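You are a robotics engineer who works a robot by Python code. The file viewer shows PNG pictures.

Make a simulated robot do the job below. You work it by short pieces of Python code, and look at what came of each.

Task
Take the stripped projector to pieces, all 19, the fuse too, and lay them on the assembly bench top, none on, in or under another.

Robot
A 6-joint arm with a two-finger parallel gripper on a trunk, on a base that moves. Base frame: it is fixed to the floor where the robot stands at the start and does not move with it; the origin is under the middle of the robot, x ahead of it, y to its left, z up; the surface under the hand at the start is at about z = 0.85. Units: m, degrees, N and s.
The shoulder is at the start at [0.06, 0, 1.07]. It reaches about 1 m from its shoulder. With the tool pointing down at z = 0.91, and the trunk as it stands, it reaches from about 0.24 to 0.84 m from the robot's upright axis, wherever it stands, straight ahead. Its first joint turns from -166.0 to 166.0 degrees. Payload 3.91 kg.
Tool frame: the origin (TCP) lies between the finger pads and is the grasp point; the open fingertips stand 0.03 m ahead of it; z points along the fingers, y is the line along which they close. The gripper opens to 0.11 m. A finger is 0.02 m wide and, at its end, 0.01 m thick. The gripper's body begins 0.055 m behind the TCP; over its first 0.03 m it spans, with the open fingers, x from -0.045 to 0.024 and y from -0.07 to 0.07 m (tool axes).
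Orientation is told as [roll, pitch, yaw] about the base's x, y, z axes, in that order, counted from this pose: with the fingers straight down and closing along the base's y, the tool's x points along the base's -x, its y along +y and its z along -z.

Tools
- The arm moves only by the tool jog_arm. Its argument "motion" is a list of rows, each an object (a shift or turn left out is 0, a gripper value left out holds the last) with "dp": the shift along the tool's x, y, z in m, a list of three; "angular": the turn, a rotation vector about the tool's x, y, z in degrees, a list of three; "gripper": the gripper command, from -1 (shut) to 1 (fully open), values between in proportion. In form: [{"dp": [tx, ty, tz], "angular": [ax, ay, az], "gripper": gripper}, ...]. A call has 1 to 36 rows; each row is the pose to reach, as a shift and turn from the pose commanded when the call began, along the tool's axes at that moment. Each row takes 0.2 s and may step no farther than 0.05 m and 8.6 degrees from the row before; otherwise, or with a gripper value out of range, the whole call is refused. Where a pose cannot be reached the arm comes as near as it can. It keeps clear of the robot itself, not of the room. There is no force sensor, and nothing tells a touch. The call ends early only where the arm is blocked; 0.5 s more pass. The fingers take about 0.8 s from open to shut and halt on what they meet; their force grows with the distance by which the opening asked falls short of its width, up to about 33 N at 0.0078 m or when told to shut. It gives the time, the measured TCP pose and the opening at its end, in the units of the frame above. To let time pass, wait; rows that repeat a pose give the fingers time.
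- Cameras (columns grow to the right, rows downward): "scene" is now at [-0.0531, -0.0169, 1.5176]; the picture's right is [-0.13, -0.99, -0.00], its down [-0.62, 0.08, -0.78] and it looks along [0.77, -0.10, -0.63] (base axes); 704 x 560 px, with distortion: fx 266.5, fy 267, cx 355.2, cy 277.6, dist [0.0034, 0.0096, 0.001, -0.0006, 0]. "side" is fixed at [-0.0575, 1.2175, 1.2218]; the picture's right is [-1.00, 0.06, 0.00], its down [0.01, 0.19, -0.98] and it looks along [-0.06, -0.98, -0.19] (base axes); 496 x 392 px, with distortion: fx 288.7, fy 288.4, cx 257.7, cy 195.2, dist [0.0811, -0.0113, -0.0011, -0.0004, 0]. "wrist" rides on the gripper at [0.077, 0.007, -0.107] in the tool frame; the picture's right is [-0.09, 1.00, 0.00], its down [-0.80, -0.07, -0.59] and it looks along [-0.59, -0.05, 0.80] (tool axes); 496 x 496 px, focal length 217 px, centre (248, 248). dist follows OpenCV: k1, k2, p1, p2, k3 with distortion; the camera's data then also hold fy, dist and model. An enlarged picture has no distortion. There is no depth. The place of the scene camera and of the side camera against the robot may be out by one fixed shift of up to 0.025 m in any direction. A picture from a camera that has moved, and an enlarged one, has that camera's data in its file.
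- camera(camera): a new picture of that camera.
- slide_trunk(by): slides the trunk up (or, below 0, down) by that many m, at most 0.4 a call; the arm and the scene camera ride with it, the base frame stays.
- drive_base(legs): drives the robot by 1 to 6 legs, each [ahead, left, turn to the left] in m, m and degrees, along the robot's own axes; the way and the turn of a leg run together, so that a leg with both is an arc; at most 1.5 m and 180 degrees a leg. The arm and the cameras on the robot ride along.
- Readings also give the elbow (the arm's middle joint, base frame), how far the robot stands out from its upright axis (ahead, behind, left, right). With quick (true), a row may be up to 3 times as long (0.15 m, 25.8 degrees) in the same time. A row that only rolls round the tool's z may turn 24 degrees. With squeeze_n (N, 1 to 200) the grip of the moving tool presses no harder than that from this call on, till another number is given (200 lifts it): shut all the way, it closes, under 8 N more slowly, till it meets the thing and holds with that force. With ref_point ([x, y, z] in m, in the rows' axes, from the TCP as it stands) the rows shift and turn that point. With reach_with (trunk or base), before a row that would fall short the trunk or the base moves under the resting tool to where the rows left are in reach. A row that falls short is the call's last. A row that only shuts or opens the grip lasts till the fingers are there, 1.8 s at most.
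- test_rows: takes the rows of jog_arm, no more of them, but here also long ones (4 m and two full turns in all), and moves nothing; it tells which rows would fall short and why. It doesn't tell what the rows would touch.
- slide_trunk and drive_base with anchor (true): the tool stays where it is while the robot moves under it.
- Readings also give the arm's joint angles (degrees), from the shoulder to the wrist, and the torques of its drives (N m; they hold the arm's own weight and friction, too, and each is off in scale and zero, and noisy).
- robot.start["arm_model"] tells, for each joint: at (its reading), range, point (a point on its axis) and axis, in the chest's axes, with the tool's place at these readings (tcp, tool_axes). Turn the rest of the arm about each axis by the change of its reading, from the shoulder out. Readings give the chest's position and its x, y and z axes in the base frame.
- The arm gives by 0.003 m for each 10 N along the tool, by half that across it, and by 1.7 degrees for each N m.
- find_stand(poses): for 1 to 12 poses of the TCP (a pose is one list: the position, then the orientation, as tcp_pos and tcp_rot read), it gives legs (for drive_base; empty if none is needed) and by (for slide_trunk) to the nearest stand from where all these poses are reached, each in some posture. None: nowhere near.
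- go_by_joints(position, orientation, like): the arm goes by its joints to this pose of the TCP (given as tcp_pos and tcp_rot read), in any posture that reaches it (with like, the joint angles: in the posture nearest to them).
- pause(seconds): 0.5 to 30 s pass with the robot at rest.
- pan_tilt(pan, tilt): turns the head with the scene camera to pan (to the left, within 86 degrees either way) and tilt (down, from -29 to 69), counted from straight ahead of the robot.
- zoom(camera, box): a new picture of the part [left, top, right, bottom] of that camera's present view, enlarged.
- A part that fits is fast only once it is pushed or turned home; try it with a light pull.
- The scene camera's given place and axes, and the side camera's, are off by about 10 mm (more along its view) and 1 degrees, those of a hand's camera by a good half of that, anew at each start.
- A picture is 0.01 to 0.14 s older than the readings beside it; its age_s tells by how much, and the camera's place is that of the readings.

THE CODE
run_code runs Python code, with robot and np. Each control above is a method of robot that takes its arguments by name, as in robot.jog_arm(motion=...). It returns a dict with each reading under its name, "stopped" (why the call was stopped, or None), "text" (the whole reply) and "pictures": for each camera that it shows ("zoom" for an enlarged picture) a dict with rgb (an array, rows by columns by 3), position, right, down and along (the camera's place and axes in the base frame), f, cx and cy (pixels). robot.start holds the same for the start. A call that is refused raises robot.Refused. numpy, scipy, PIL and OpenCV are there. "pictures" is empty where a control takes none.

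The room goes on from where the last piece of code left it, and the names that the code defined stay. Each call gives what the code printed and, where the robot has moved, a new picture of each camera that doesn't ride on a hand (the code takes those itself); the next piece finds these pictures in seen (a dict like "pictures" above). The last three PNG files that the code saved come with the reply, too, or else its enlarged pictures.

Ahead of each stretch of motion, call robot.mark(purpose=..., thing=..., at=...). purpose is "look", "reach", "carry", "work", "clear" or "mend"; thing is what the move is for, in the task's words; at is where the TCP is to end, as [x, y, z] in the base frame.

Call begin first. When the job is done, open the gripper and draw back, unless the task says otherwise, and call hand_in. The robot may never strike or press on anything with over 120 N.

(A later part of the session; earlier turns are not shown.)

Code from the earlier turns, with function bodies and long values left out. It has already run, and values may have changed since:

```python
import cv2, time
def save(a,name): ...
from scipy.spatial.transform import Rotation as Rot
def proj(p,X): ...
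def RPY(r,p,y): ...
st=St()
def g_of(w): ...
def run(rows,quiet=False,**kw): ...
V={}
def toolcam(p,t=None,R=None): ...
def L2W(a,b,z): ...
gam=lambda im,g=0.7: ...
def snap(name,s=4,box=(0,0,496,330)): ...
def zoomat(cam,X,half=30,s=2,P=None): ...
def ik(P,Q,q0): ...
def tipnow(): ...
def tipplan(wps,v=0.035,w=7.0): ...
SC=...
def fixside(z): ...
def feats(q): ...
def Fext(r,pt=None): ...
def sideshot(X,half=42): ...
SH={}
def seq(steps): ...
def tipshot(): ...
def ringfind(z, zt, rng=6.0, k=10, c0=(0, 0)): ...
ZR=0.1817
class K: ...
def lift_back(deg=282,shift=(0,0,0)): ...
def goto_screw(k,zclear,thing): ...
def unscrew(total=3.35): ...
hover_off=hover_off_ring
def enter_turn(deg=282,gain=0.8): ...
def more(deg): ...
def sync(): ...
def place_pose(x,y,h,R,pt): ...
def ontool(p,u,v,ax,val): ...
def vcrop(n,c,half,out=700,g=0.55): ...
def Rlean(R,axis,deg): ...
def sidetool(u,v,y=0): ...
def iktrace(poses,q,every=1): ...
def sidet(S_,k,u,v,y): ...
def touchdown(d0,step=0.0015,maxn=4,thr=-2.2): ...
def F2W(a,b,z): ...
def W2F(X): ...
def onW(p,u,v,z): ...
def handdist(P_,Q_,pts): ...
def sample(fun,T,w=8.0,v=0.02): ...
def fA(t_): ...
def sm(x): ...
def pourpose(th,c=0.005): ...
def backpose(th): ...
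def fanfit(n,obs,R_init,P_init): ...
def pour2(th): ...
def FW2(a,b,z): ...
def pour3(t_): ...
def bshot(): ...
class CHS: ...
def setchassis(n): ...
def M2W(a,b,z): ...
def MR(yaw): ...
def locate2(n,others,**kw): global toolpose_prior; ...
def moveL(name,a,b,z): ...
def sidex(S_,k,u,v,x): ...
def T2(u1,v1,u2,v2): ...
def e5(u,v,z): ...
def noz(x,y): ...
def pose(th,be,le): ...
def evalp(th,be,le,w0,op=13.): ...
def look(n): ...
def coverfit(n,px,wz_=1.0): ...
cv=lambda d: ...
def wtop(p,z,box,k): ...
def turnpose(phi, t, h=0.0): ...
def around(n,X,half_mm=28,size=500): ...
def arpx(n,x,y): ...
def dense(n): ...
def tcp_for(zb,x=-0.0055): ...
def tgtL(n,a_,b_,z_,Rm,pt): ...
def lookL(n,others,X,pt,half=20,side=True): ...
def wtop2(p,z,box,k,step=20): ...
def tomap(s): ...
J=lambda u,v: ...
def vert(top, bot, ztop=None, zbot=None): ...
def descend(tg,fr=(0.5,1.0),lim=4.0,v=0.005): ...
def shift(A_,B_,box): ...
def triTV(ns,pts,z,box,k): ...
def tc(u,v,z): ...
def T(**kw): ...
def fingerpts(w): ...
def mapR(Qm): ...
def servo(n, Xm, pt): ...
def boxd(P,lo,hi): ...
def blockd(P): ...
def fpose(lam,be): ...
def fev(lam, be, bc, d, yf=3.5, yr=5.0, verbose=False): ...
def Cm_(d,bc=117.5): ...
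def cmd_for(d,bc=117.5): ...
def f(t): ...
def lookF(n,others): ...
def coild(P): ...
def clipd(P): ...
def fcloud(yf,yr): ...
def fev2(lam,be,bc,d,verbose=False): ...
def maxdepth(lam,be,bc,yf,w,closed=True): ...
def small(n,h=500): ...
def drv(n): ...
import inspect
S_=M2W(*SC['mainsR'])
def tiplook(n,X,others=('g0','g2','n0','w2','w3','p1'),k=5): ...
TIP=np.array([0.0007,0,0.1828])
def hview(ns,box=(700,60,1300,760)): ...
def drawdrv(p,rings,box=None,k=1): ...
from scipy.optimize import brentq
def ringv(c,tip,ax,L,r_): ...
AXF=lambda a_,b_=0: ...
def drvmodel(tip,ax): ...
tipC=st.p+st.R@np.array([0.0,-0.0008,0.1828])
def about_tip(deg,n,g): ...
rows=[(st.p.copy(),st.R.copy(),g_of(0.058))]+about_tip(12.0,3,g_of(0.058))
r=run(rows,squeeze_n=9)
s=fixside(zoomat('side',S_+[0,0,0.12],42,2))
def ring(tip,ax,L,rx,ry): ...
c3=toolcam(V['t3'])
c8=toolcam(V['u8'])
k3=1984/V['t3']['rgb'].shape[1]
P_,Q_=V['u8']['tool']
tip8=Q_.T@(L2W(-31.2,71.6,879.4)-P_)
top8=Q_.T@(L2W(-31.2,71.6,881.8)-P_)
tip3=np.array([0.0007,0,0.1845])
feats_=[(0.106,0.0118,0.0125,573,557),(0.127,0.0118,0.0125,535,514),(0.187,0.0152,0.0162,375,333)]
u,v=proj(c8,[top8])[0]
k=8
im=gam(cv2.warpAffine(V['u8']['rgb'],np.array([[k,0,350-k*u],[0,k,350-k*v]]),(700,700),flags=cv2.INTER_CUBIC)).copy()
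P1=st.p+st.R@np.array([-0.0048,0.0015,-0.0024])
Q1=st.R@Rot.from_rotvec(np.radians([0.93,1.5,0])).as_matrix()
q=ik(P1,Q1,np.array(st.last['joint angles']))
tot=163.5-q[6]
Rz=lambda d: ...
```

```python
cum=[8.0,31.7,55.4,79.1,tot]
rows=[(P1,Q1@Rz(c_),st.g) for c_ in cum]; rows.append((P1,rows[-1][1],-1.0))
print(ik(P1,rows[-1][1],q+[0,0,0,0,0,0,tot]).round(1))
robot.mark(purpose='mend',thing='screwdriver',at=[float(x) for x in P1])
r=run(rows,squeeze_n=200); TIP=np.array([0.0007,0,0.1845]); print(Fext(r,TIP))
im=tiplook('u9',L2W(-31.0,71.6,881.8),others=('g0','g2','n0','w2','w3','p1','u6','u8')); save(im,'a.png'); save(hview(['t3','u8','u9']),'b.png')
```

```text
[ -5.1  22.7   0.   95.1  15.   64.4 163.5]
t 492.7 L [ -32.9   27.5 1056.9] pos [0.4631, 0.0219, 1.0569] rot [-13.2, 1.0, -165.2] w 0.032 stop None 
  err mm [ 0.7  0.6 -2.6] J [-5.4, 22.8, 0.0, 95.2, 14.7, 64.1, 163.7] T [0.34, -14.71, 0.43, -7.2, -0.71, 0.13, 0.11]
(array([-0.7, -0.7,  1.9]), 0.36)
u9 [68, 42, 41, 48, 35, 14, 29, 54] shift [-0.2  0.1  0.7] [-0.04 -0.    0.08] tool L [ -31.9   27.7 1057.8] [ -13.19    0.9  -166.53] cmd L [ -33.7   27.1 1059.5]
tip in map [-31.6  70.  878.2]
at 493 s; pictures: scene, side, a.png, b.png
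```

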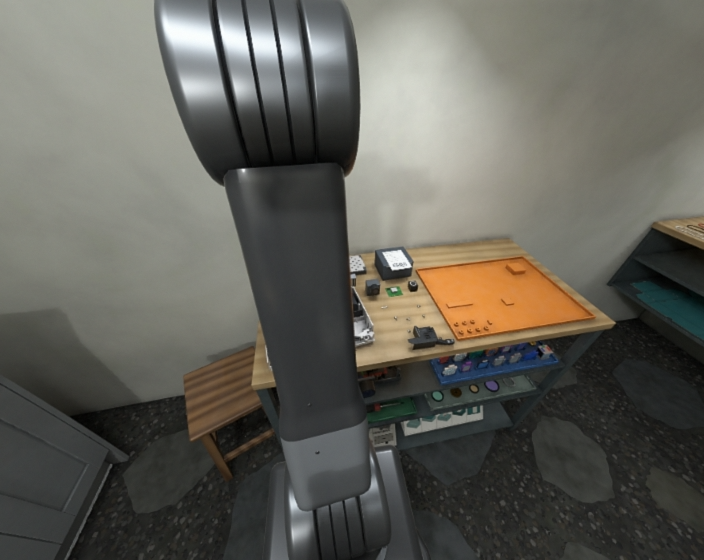

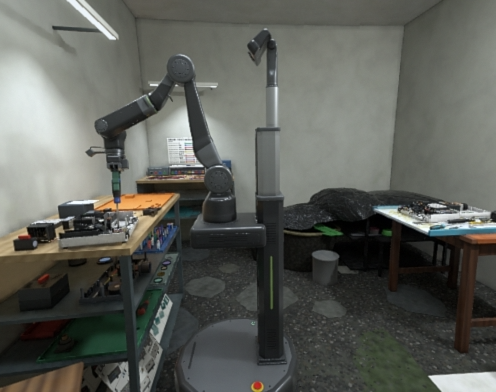

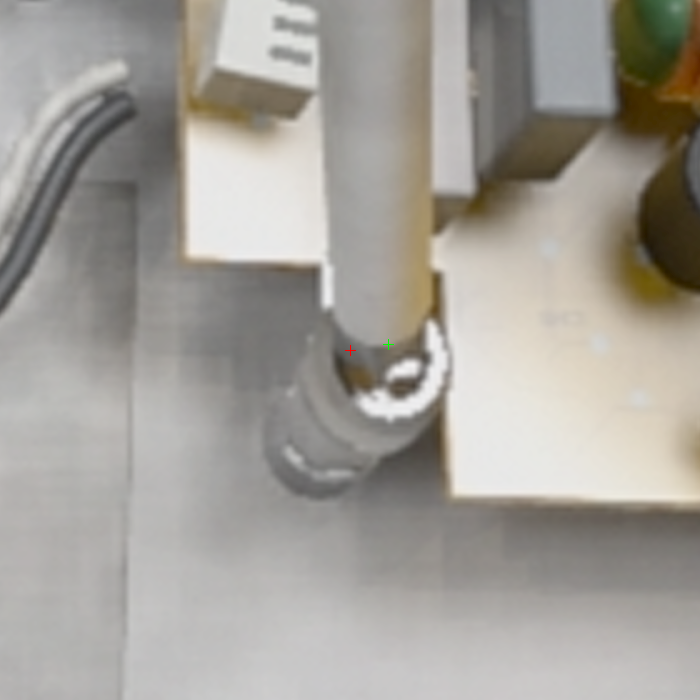

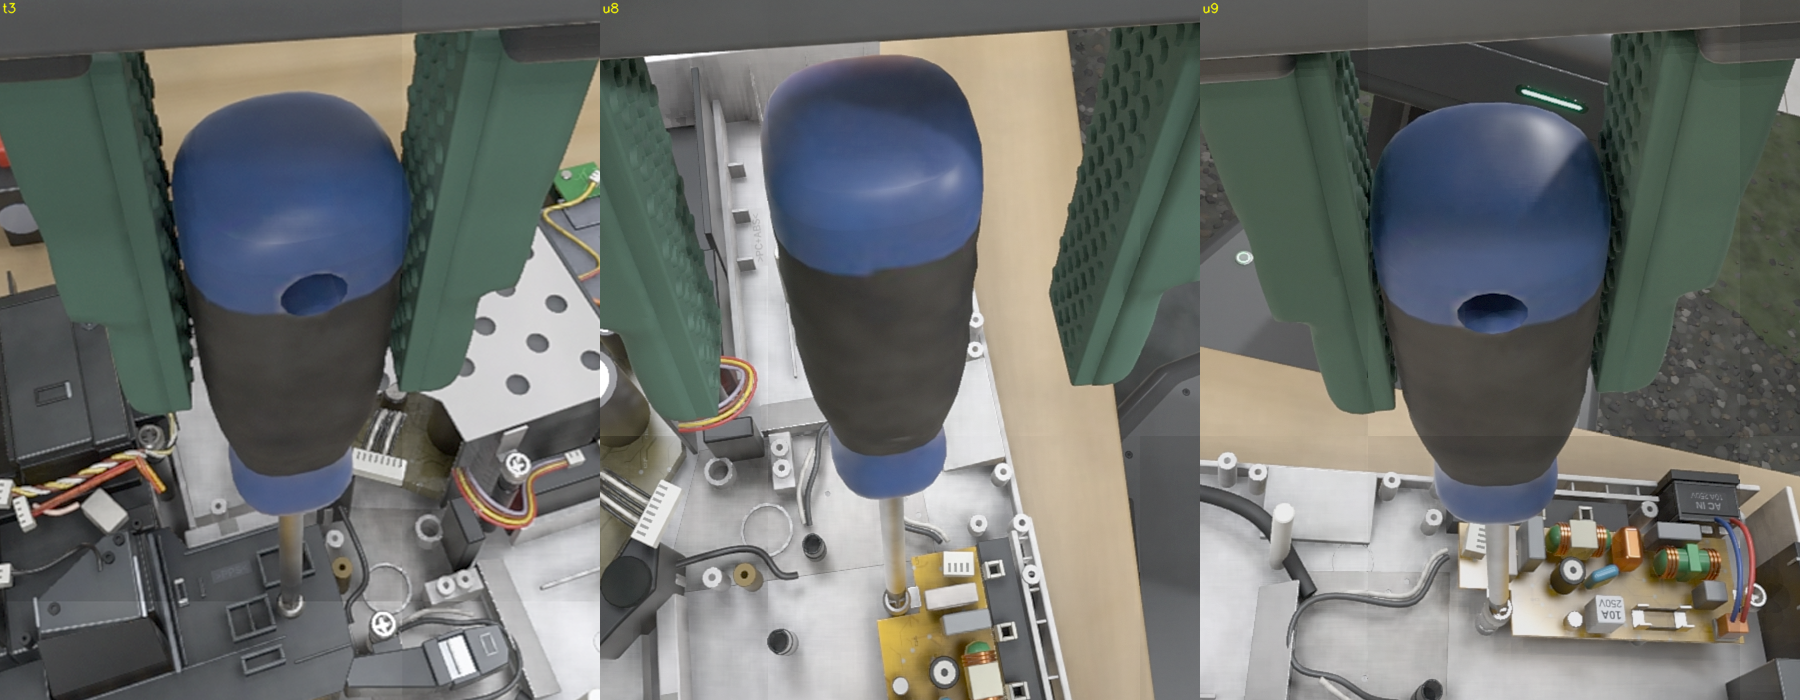

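```python
TIP=np.array([0.002,-0.0008,0.1835]); Qe=RPY(0,0,-141.0)
tip0=tipnow(); tip1=L2W(-31.0-3.2,71.6-0.8,879.0+1.0); print((tip1-tip0)*1000)
rows=tipplan([(tip1,Qe)],w=5.5); q=np.array(st.last['joint angles'])
for P_,Q_,G_ in rows: q=ik(P_,Q_,q); print(q.round(1))
robot.mark(purpose='mend',thing='screwdriver',at=[float(x) for x in rows[-1][0]])
r=run(rows); print(Fext(r,TIP))
im=tiplook('u10',L2W(-31.0,71.6,881.8),others=('g0','g2','n0','w2','w3','p1','u6','u8','u9')); save(im,'a.png'); save(hview(['t3','u9','u10']),'b.png')
c,sc,vis=ringfind(tipshot(),ZR-0.001); print(c*1000,sc); save(cv2.resize(vis,None,fx=2,fy=2),'c.png')
```

```text
[-0.9922 -0.3269 -1.3509]
[ -7.3  22.4   0.   95.4  12.6  63.9 162.7]
[ -9.5  22.1   0.   95.8  10.2  63.4 161.9]
[-11.7  21.7   0.   96.4   7.7  62.7 161.1]
[-13.9  21.4   0.   97.1   5.2  62.  160.5]
[-16.1  21.    0.   98.    2.7  61.2 159.8]
[-18.3  20.6   0.   98.9   0.1  60.4 159.3]
t 494.4 L [ -34.6   70.2 1062.9] pos [0.4546, 0.0638, 1.0629] rot [0.4, 0.3, -141.0] w 0.032 stop None 
  err mm [ 0.7  1.3 -0.6] J [-18.7, 20.5, 0.0, 99.1, -0.4, 59.9, 159.9] T [0.01, -12.31, 0.48, -5.43, -0.48, 0.06, 0.08]
(array([-0.9,  0.3, -3. ]), -0.0)
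u10 [62, 53, 34, 55, 61, 14, 114, 158, 107] shift [0.1 0.  0.4] [-0.    0.02 -0.08] tool L [ -32.6   70.2 1063.1] [   0.45    0.19 -142.52] cmd L [ -35.5   69.1 1063.5]
tip in map [-30.   70.8 879.6]
[ 2.2 -1.8] 0.3374902009963989
at 494 s; pictures: scene, side, a.png, b.png, c.png
```

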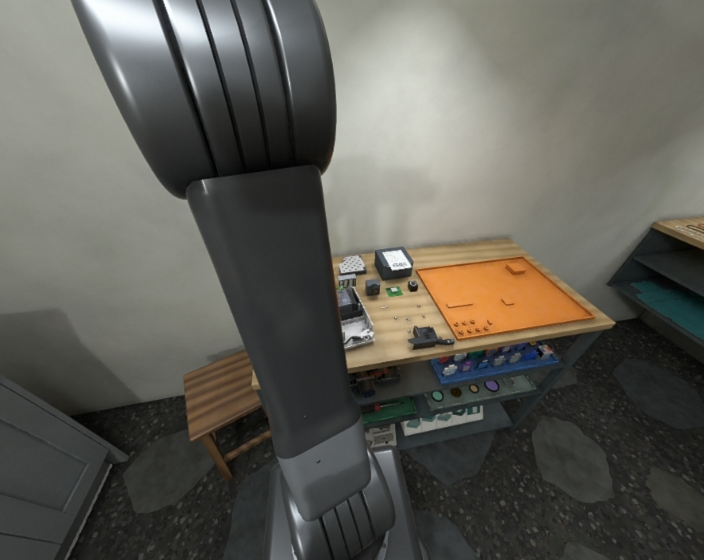

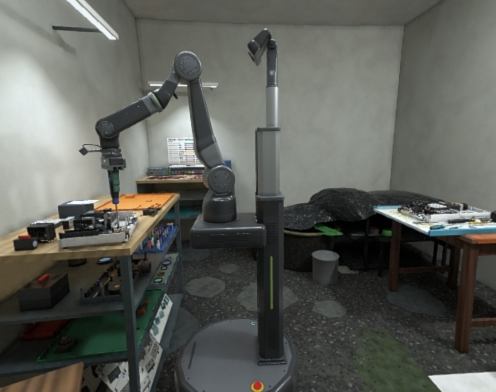

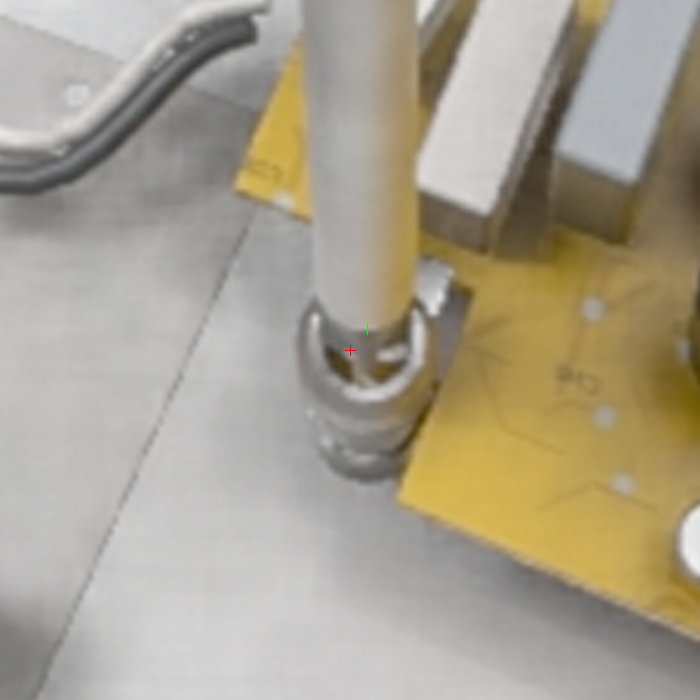

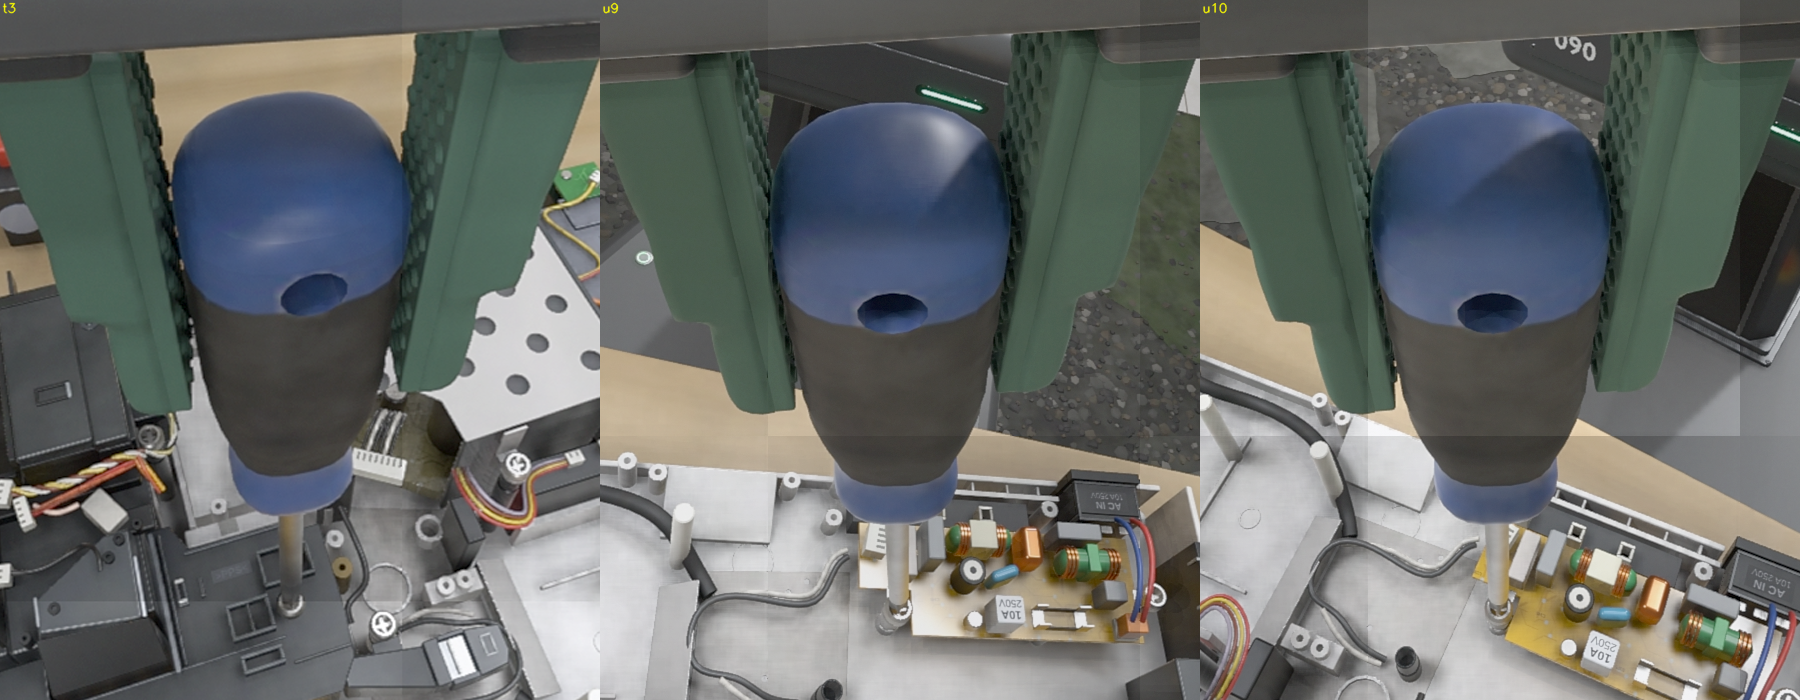

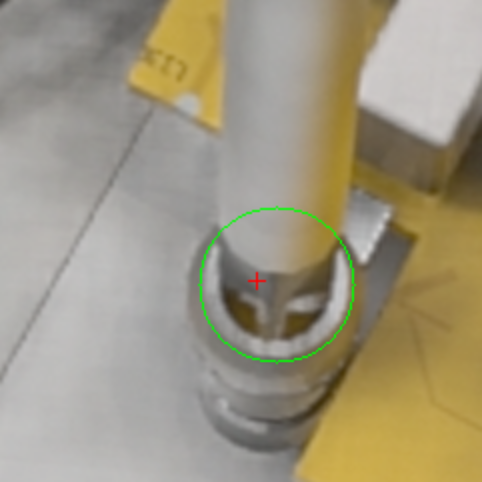

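```python
d=st.R@np.array([0.0023,-0.0022,0]); 
robot.mark(purpose='mend',thing='screwdriver',at=[float(x) for x in st.p+d])
r=run(seq([('d',d*0.4),('d',d*0.6)]),squeeze_n=7); TIP=np.array([0.0003,0,0.1838]); print(Fext(r,TIP))
c,sc,vis=ringfind(tipshot(),0.1813); print(c*1000,sc); save(cv2.resize(vis,None,fx=2,fy=2),'c.png')
snap('u11'); save(hview(['t3','u10','u11']),'b.png')
```

```text
t 495.3 L [ -32.    72.4 1062.4] pos [0.4568, 0.0663, 1.0624] rot [0.3, -0.4, -141.1] w 0.0324 stop None 
  err mm [ 2.5  0.6 -1.1] J [-19.0, 21.0, 0.0, 98.5, -0.4, 60.6, 160.3] T [-0.04, -13.12, 0.55, -6.97, -0.56, -0.22, -0.04]
(array([-0.3,  0.7, -0.5]), -0.12)
[ 0.7 -0.2] 0.38045790791511536
at 495 s; pictures: scene, side, c.png, b.png
```

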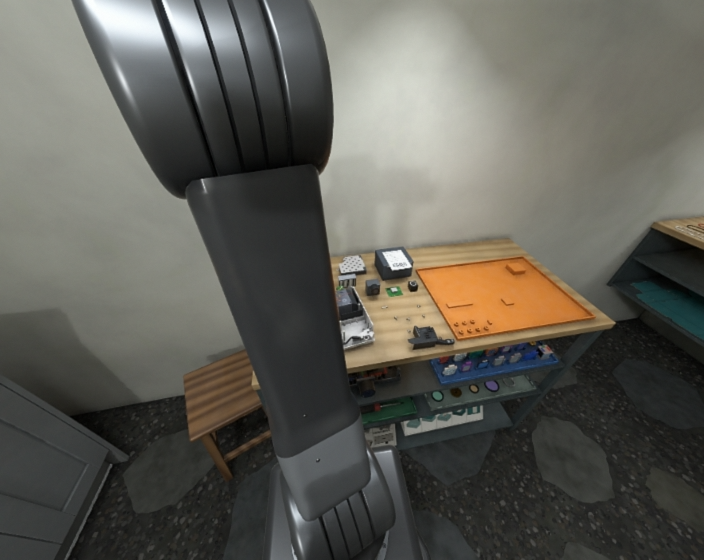

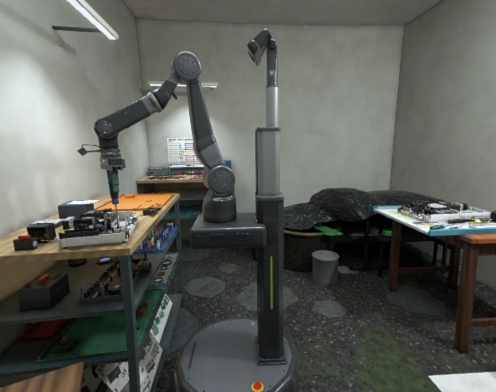

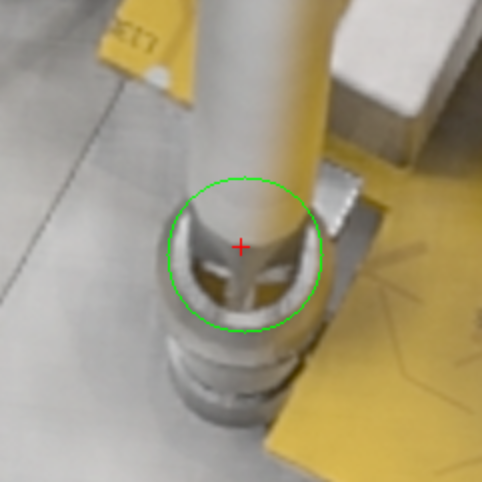

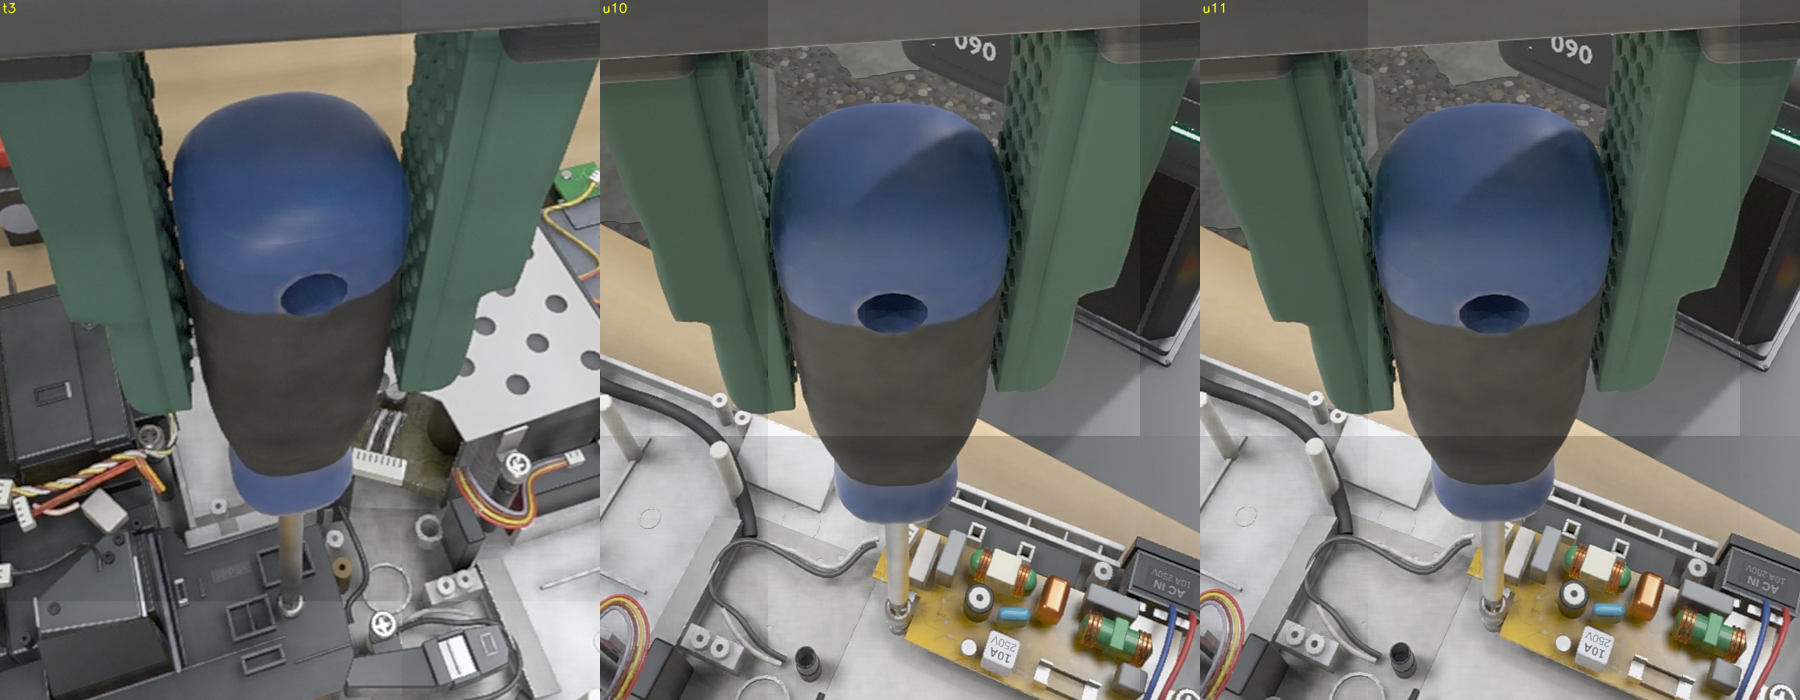

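```python
TIP=np.array([0.0007,-0.0001,0.1840]); ZR=0.1812
K.S=M2W(-31.0,71.6,881.8); K.cur='mainsR'; K.thing='right screw of the mains board'; K.zeng=1.0619; K.lift=0.01; K.turns=0.03; K.vis=[]; SH.clear(); SH[0]=sideshot(K.S)
robot.mark(purpose='work',thing=K.thing,at=[float(st.p[0]),float(st.p[1]),K.zeng])
h=K.zeng-st.p[2]
r=run(seq([('z',h*0.4),('z',h*0.6),('roll',47)]),squeeze_n=200); print(Fext(r,TIP)); K.turns+=47/360
c,sc,vis=ringfind(tipshot(),ZR); print(c*1000,sc); save(cv2.resize(vis,None,fx=2,fy=2),'c.png')
snap('u12'); save(hview(['u11','u12']),'b.png')
```

```text
t 496.6 L [ -32.6   72.1 1062.1] pos [0.4563, 0.066, 1.0621] rot [0.2, -0.3, -93.5] w 0.032 stop None 
  err mm [2.  0.3 0.2] J [-18.9, 20.8, 0.0, 98.8, -0.3, 60.2, 112.7] T [0.14, -11.81, 0.27, -5.63, -0.15, 0.25, 0.09]
(array([-1.5,  1. , -3.1]), 0.01)
[0.1 0.3] 0.2363213300704956
at 497 s; pictures: scene, side, c.png, b.png
```

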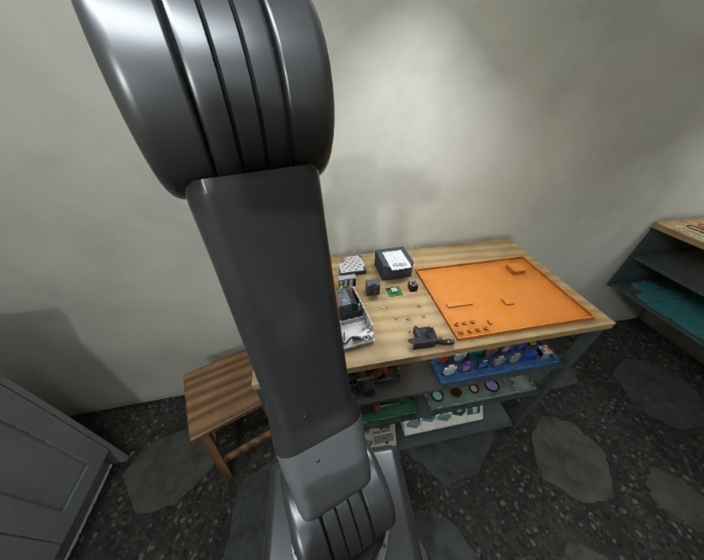

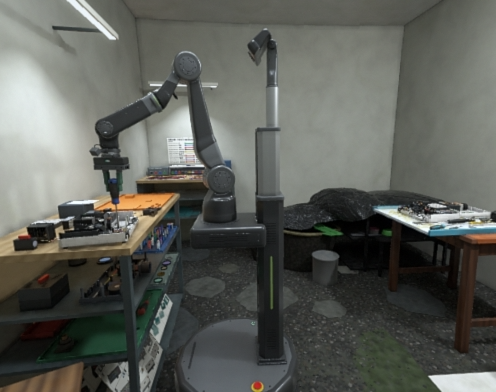

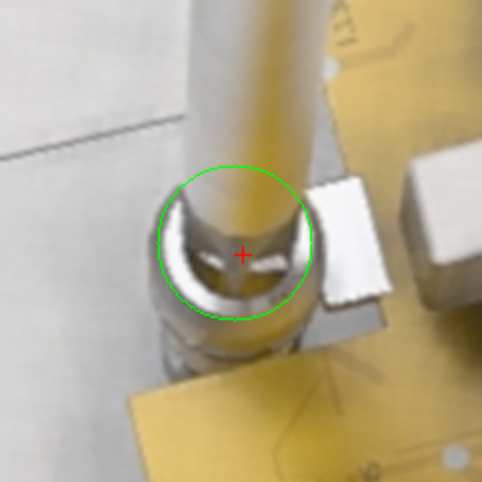

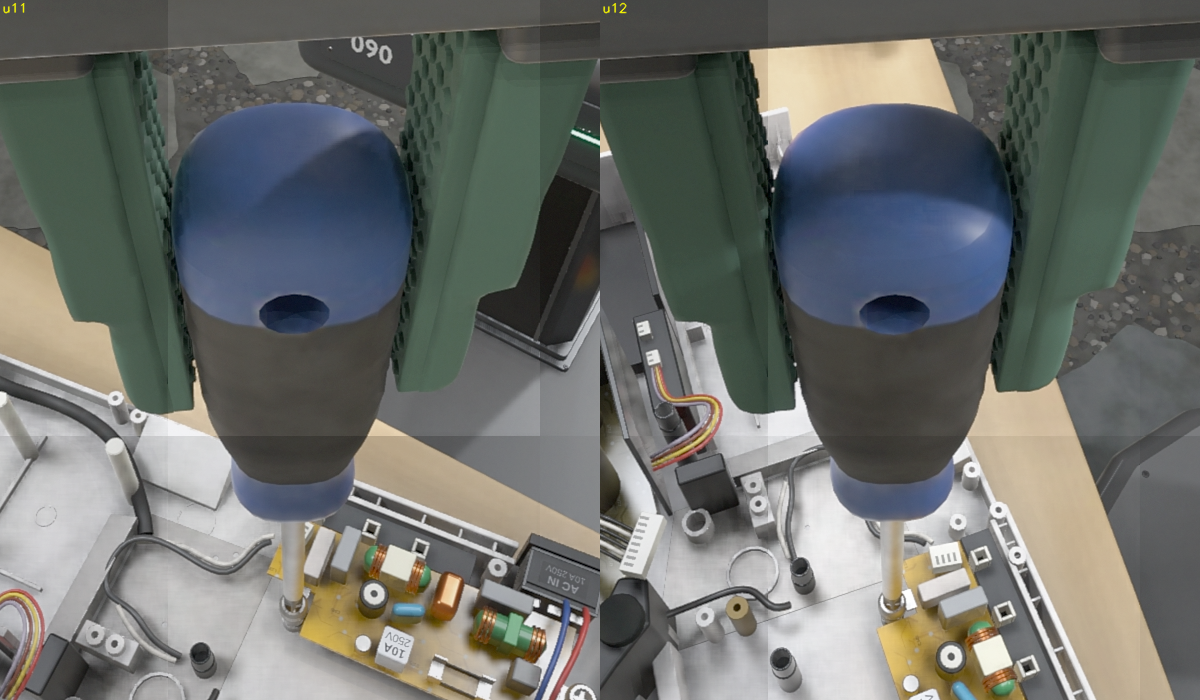

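```python
TIP=np.array([0.0003,0.0002,0.1840])
ok=more(278); K.zeng+=0.0007*0.9
if ok:
    lift_back(282); ok=unscrew(3.42)
print(ok,K.turns)
def showvis():
    v=K.vis; n=6; rows_=[np.hstack(v[i:i+n]+[np.zeros_like(v[0])]*(n-len(v[i:i+n]))) for i in range(0,len(v),n)]; save(np.vstack(rows_),'a.png')
showvis()
```

```text
more 0.93 F [-0.6  0.8 -6.2] tq -0.02 w 0.0319 J7 -165.1 [-0.3 -0.2]
 off [ 1.8 -2.7] score 0.39 | in [-0.2 -0.3] F [  0.4  -0.4 -10. ] tq -0.01 z 1.0639 J7 -166.2 w 0.0319
 off [0.2 0.9] score 0.37 | in [-0.1 -0.3] F [ 0.5 -0.3 -5.7] tq -0.06 z 1.0643 J7 -165.6 w 0.0319
 off [-0.9 -0.1] score 0.33 | in [-0.1 -0.4] F [ 0.5 -0.3 -8.8] tq -0.04 z 1.0652 J7 -165.6 w 0.0319
 off [ 0.3 -0.8] score 0.36 | in [ 0.1 -0.4] F [-0.1 -1.4 -6.3] tq -0.01 z 1.0643 J7 18.9 w 0.0319
True 3.42
at 525 s; pictures: scene, side, a.png
```

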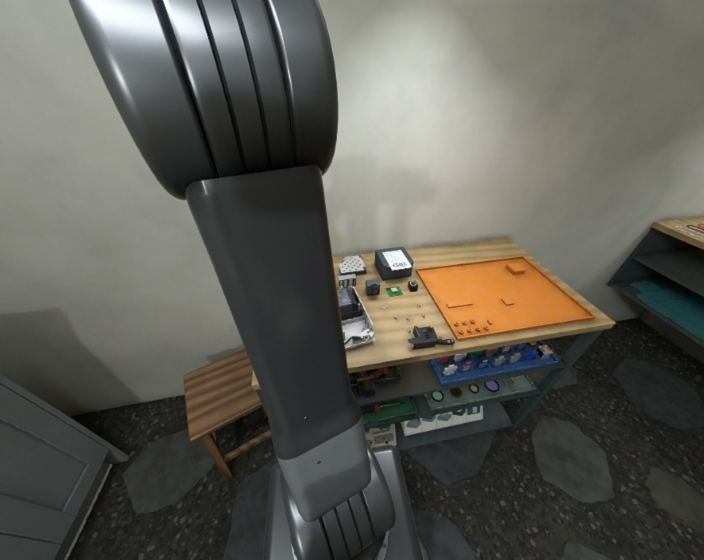

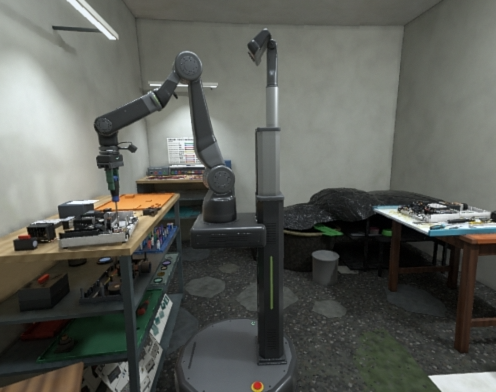

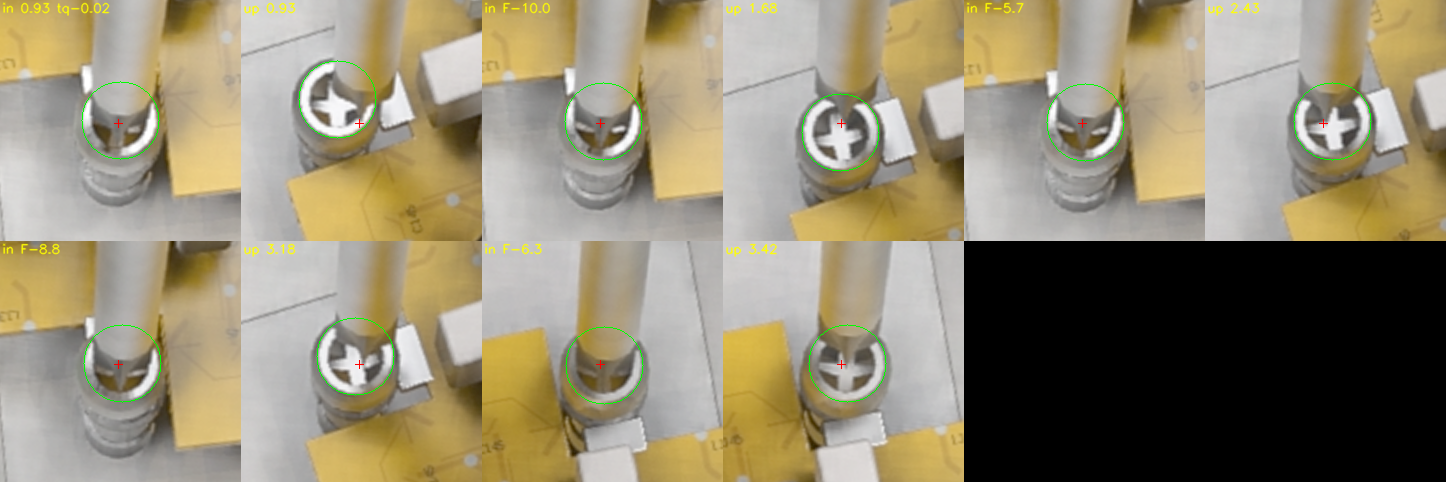

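```python
im=tiplook('u13',L2W(-31.0,71.6,881.8),others=('g0','g2','n0','w2','w3','p1','u6','u8','u4'),k=6)
ims=[around(n,L2W(-31.0,71.6,881.8),10,600) for n in('u2','u13')]
for i_ in ims: cv2.drawMarker(i_,(300,300),(255,0,0),0,10)
save(np.hstack(ims),'a.png')
print(list(SH)); s0=SH[0]; u,v=proj(s0,[K.S])[0]; u,v=int(u),int(v)
save(np.hstack([cv2.resize(gam(SH[k]['rgb'][v-40:v+20,u-30:u+30]),None,fx=5,fy=5,interpolation=cv2.INTER_CUBIC) for k in SH]),'b.png')
```

```text
u13 [92, 73, 24, 96, 79, 116, 70, 72, 649] shift [-0.4 -0.2  0. ] [ 0.02 -0.02  0.  ] tool L [ -30.5   71.8 1072.1] [ 0.01 -0.06 -1.95] cmd L [ -33.9   69.8 1074.3]
tip in map [-30.6  72.1 888.1]
[0, 0.93, 1.68, 2.43, 3.18, 3.42]
at 525 s; pictures: a.png, b.png
```

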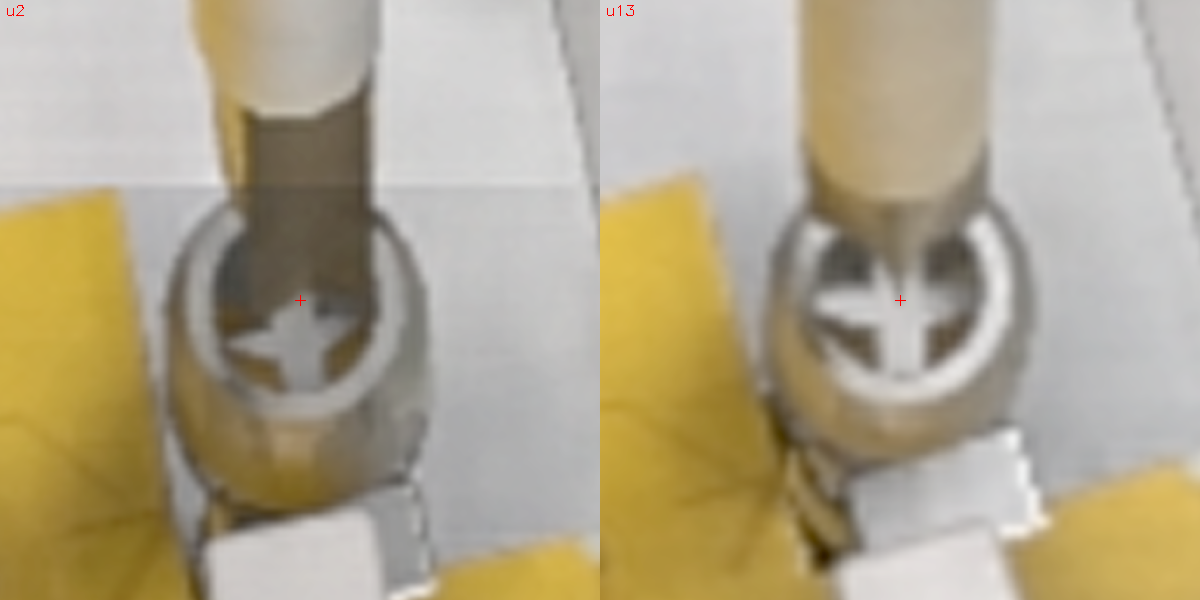

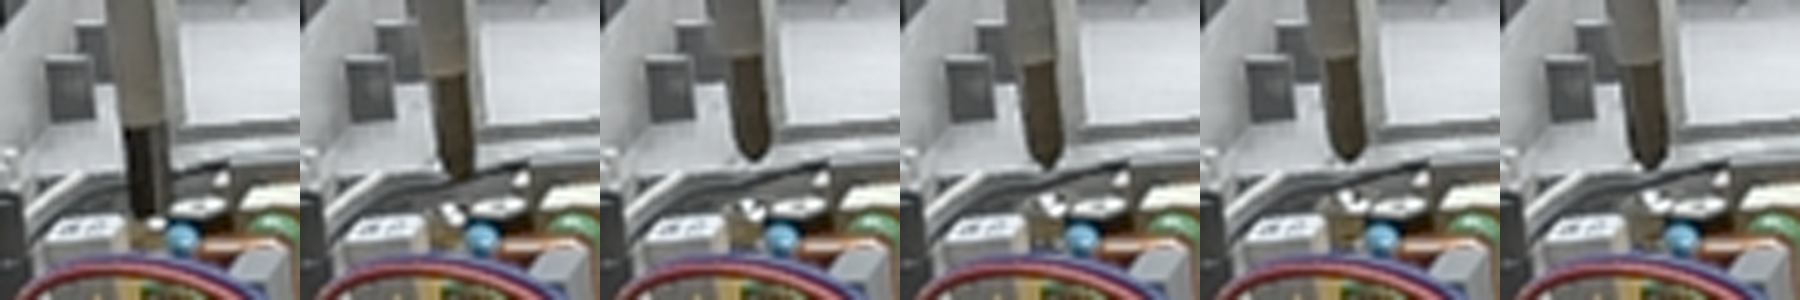

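```python
src=inspect.getsource(goto_screw).replace("S_=L2W(*SC[k]); d=S_-L2W(*SC[K.cur])","S_=M2W(*SC[k]); d=S_-M2W(*SC[K.cur])").replace("0.1793","0.1808").replace("def goto_screw","def goto_screw2")
exec(src)
K.vis=[]
r=goto_screw2('mainsL',0.907,'left screw of the mains board')
d,sc=hover_off(); print(d*1000,sc); showvis()
im=tiplook('u14',L2W(*SC['mainsL']),others=('g0','g2','n0','w2','w3','p1','u6','u8','u12'),k=4); save(im,'b.png')
```

```text
mainsL J [-31.4, 20.1, 0.0, 98.2, 0.2, 61.5, 123.4] [0.0, 0.1, -92.1]
[ 1.3681 -0.7604 -0.    ] 0.4122543931007385
u14 [24, 13, 16, 27, 41, 13, 170, 67, 192] shift [ 0.4 -0.2 -0.5] [ 0.05 -0.08  0.08] tool L [ -40.4  160.9 1070. ] [  0.07   0.13 -93.58] cmd L [ -44.2  158.7 1072.4]
tip in map [-39.8 161.5 886. ]
at 527 s; pictures: scene, side, a.png, b.png
```

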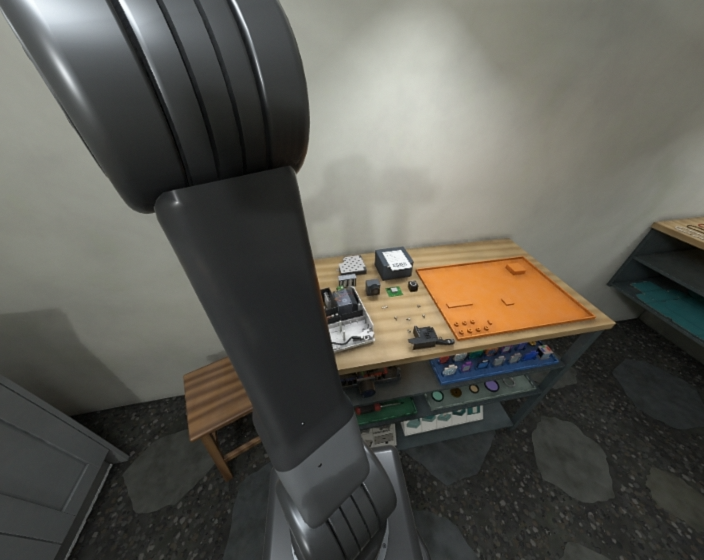

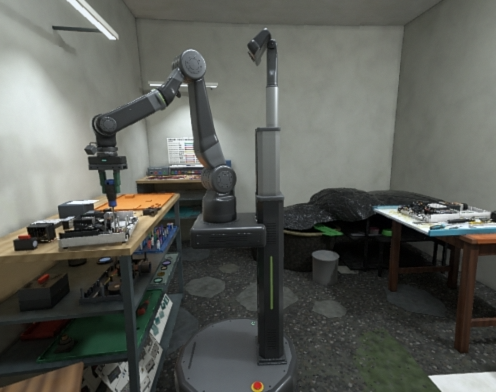

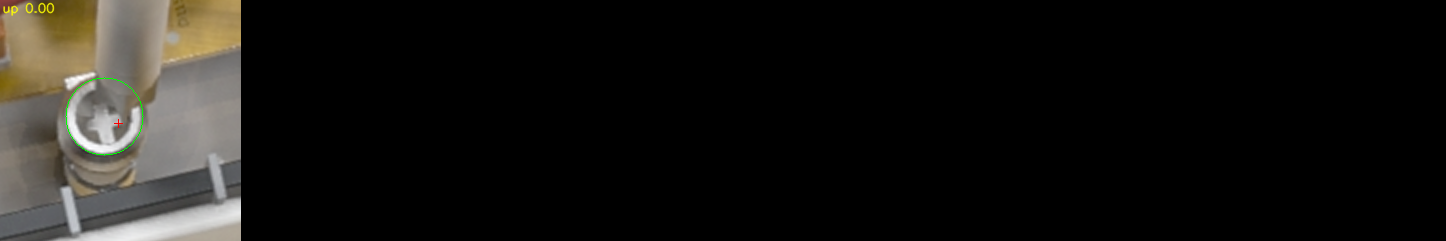

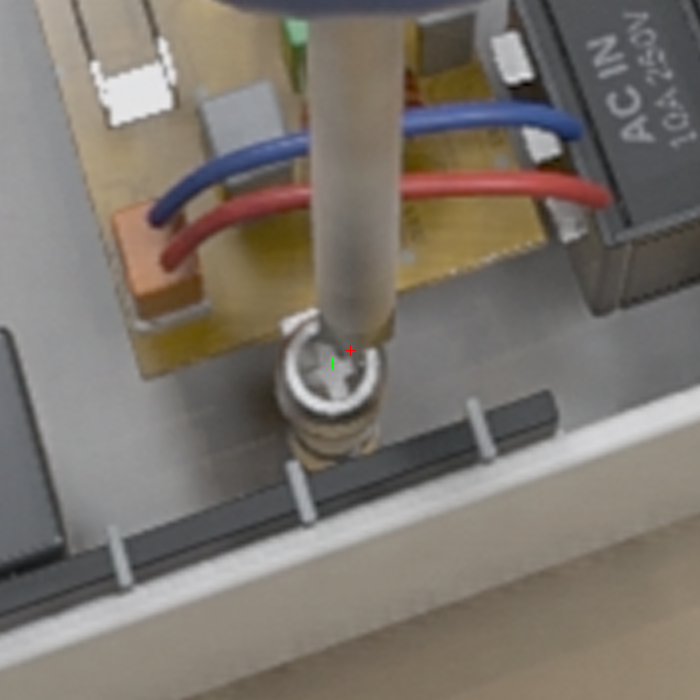

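```python
TIP=np.array([0.0003,-0.0001,0.1840]); K.vis=[]
robot.mark(purpose='work',thing=K.thing,at=[float(st.p[0]),float(st.p[1]),float(K.zeng)])
ok=enter_turn(70)
if ok: ok=more(st.last['joint angles'][6]+165.5); K.zeng+=0.0004
if ok:
    lift_back(282); ok=unscrew(3.45)
print(ok,K.turns); showvis()
```

```text
off [ 1.7 -0.8] score 0.42 | in [ 0.  -0.3] F [ 0.3  0.1 -5.8] tq -0.02 z 1.0631 J7 53.3 w 0.0319
  more 0.77 F [ 0.8 -0.6 -7. ] tq 0.05 w 0.0319 J7 -165.8 [-0.1 -0.3]
 off [-0.1  0.1] score 0.40 | in [-0.1 -0.3] F [ 1.  -0.6 -5.4] tq -0.04 z 1.064 J7 -165.7 w 0.0319
 off [-0.9  0.4] score 0.38 | in [-0.1 -0.4] F [-0.3  0.6 -5.6] tq 0.03 z 1.0649 J7 -166.4 w 0.0319
 off [ 0.1 -0.6] score 0.40 | in [-0.1 -0.3] F [ 0.4 -1.  -5.2] tq 0.02 z 1.0652 J7 -165.5 w 0.0318
 off [-0.1 -0.2] score 0.38 | in [0.  0.2] F [ 0.5 -0.5 -7.7] tq 0.03 z 1.0646 J7 -50.6 w 0.0318
True 3.45
at 557 s; pictures: scene, side, a.png
```

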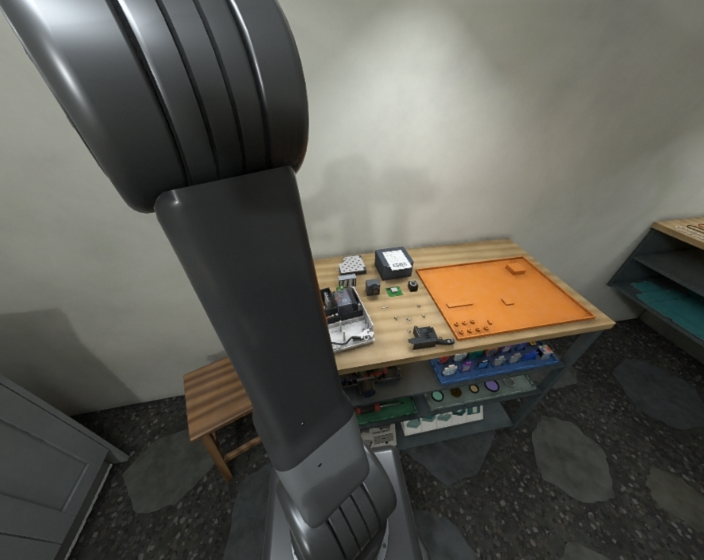

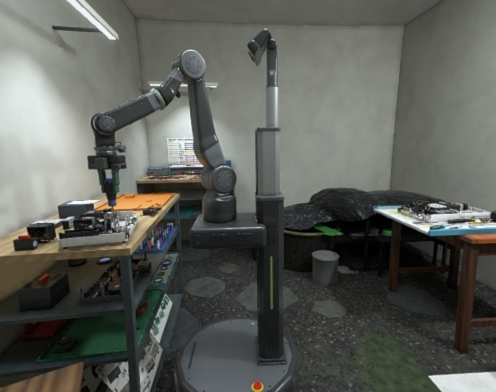

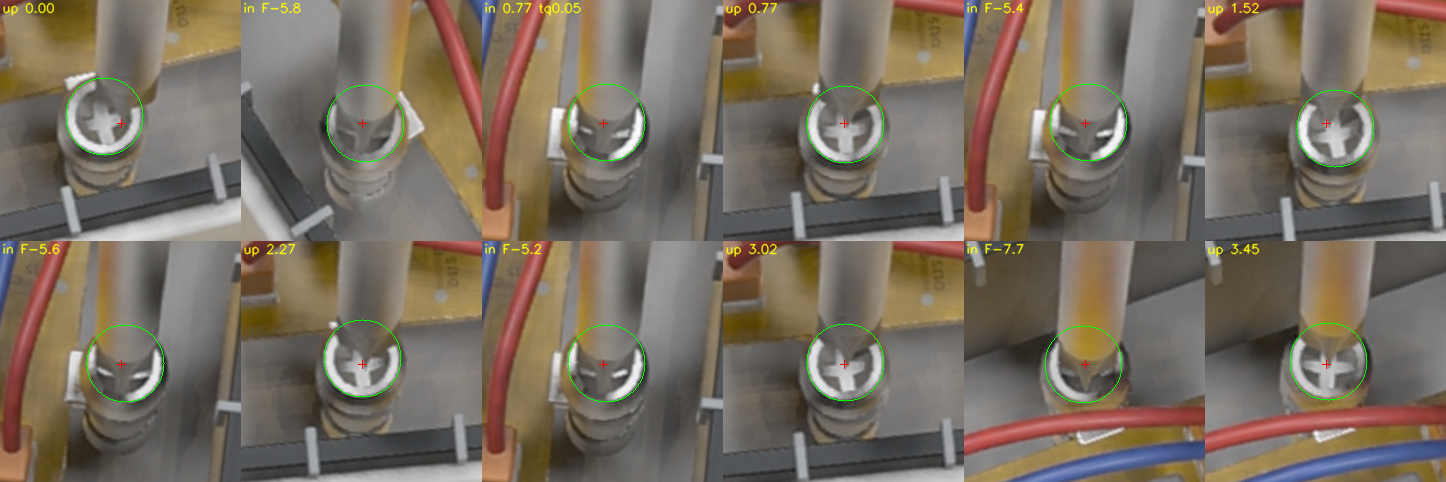

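```python
p=snap('u15'); locate2('u15',['g0','g2','n0','w2','w3','p1','u6','u8','u14','k0','j0']); save(gam(p['rgb']),'a.png')
for n in('w0','w1','w2','w3'): print(n,V[n]['rgb'].shape,V[n].get('tcp'))
im=V['w2']['rgb']; save(gam(im if im.shape[1]<=2000 else cv2.resize(im,None,fx=1990/im.shape[1],fy=1990/im.shape[1],interpolation=cv2.INTER_AREA)),'b.png')
im=V['w1']['rgb']; save(gam(im if im.shape[1]<=2000 else cv2.resize(im,None,fx=1990/im.shape[1],fy=1990/im.shape[1],interpolation=cv2.INTER_AREA)),'c.png')
```

```text
u15 [50, 40, 46, 50, 80, 102, 133, 208, 46, 10, 52] shift [-0.2  0.   0.3] [ 0.02  0.04 -0.05] tool L [ -38.1  160.6 1072.7] [ 0.15 -0.13 80.18] cmd L [ -43.6  158.3 1074.8]
w0 (496, 496, 3) ([0.3678, -0.3267, 1.0967], [0.0, -0.1, -0.1])
w1 (1320, 1984, 3) ([0.5273, -0.1308, 1.0497], [0.1, 0.0, -0.1])
w2 (1320, 1984, 3) ([0.5284, -0.01, 1.051], [-0.1, 0.0, -0.1])
w3 (1320, 1984, 3) ([0.5283, 0.1106, 1.0508], [0.0, 0.0, -0.1])
at 557 s; pictures: a.png, b.png, c.png
```

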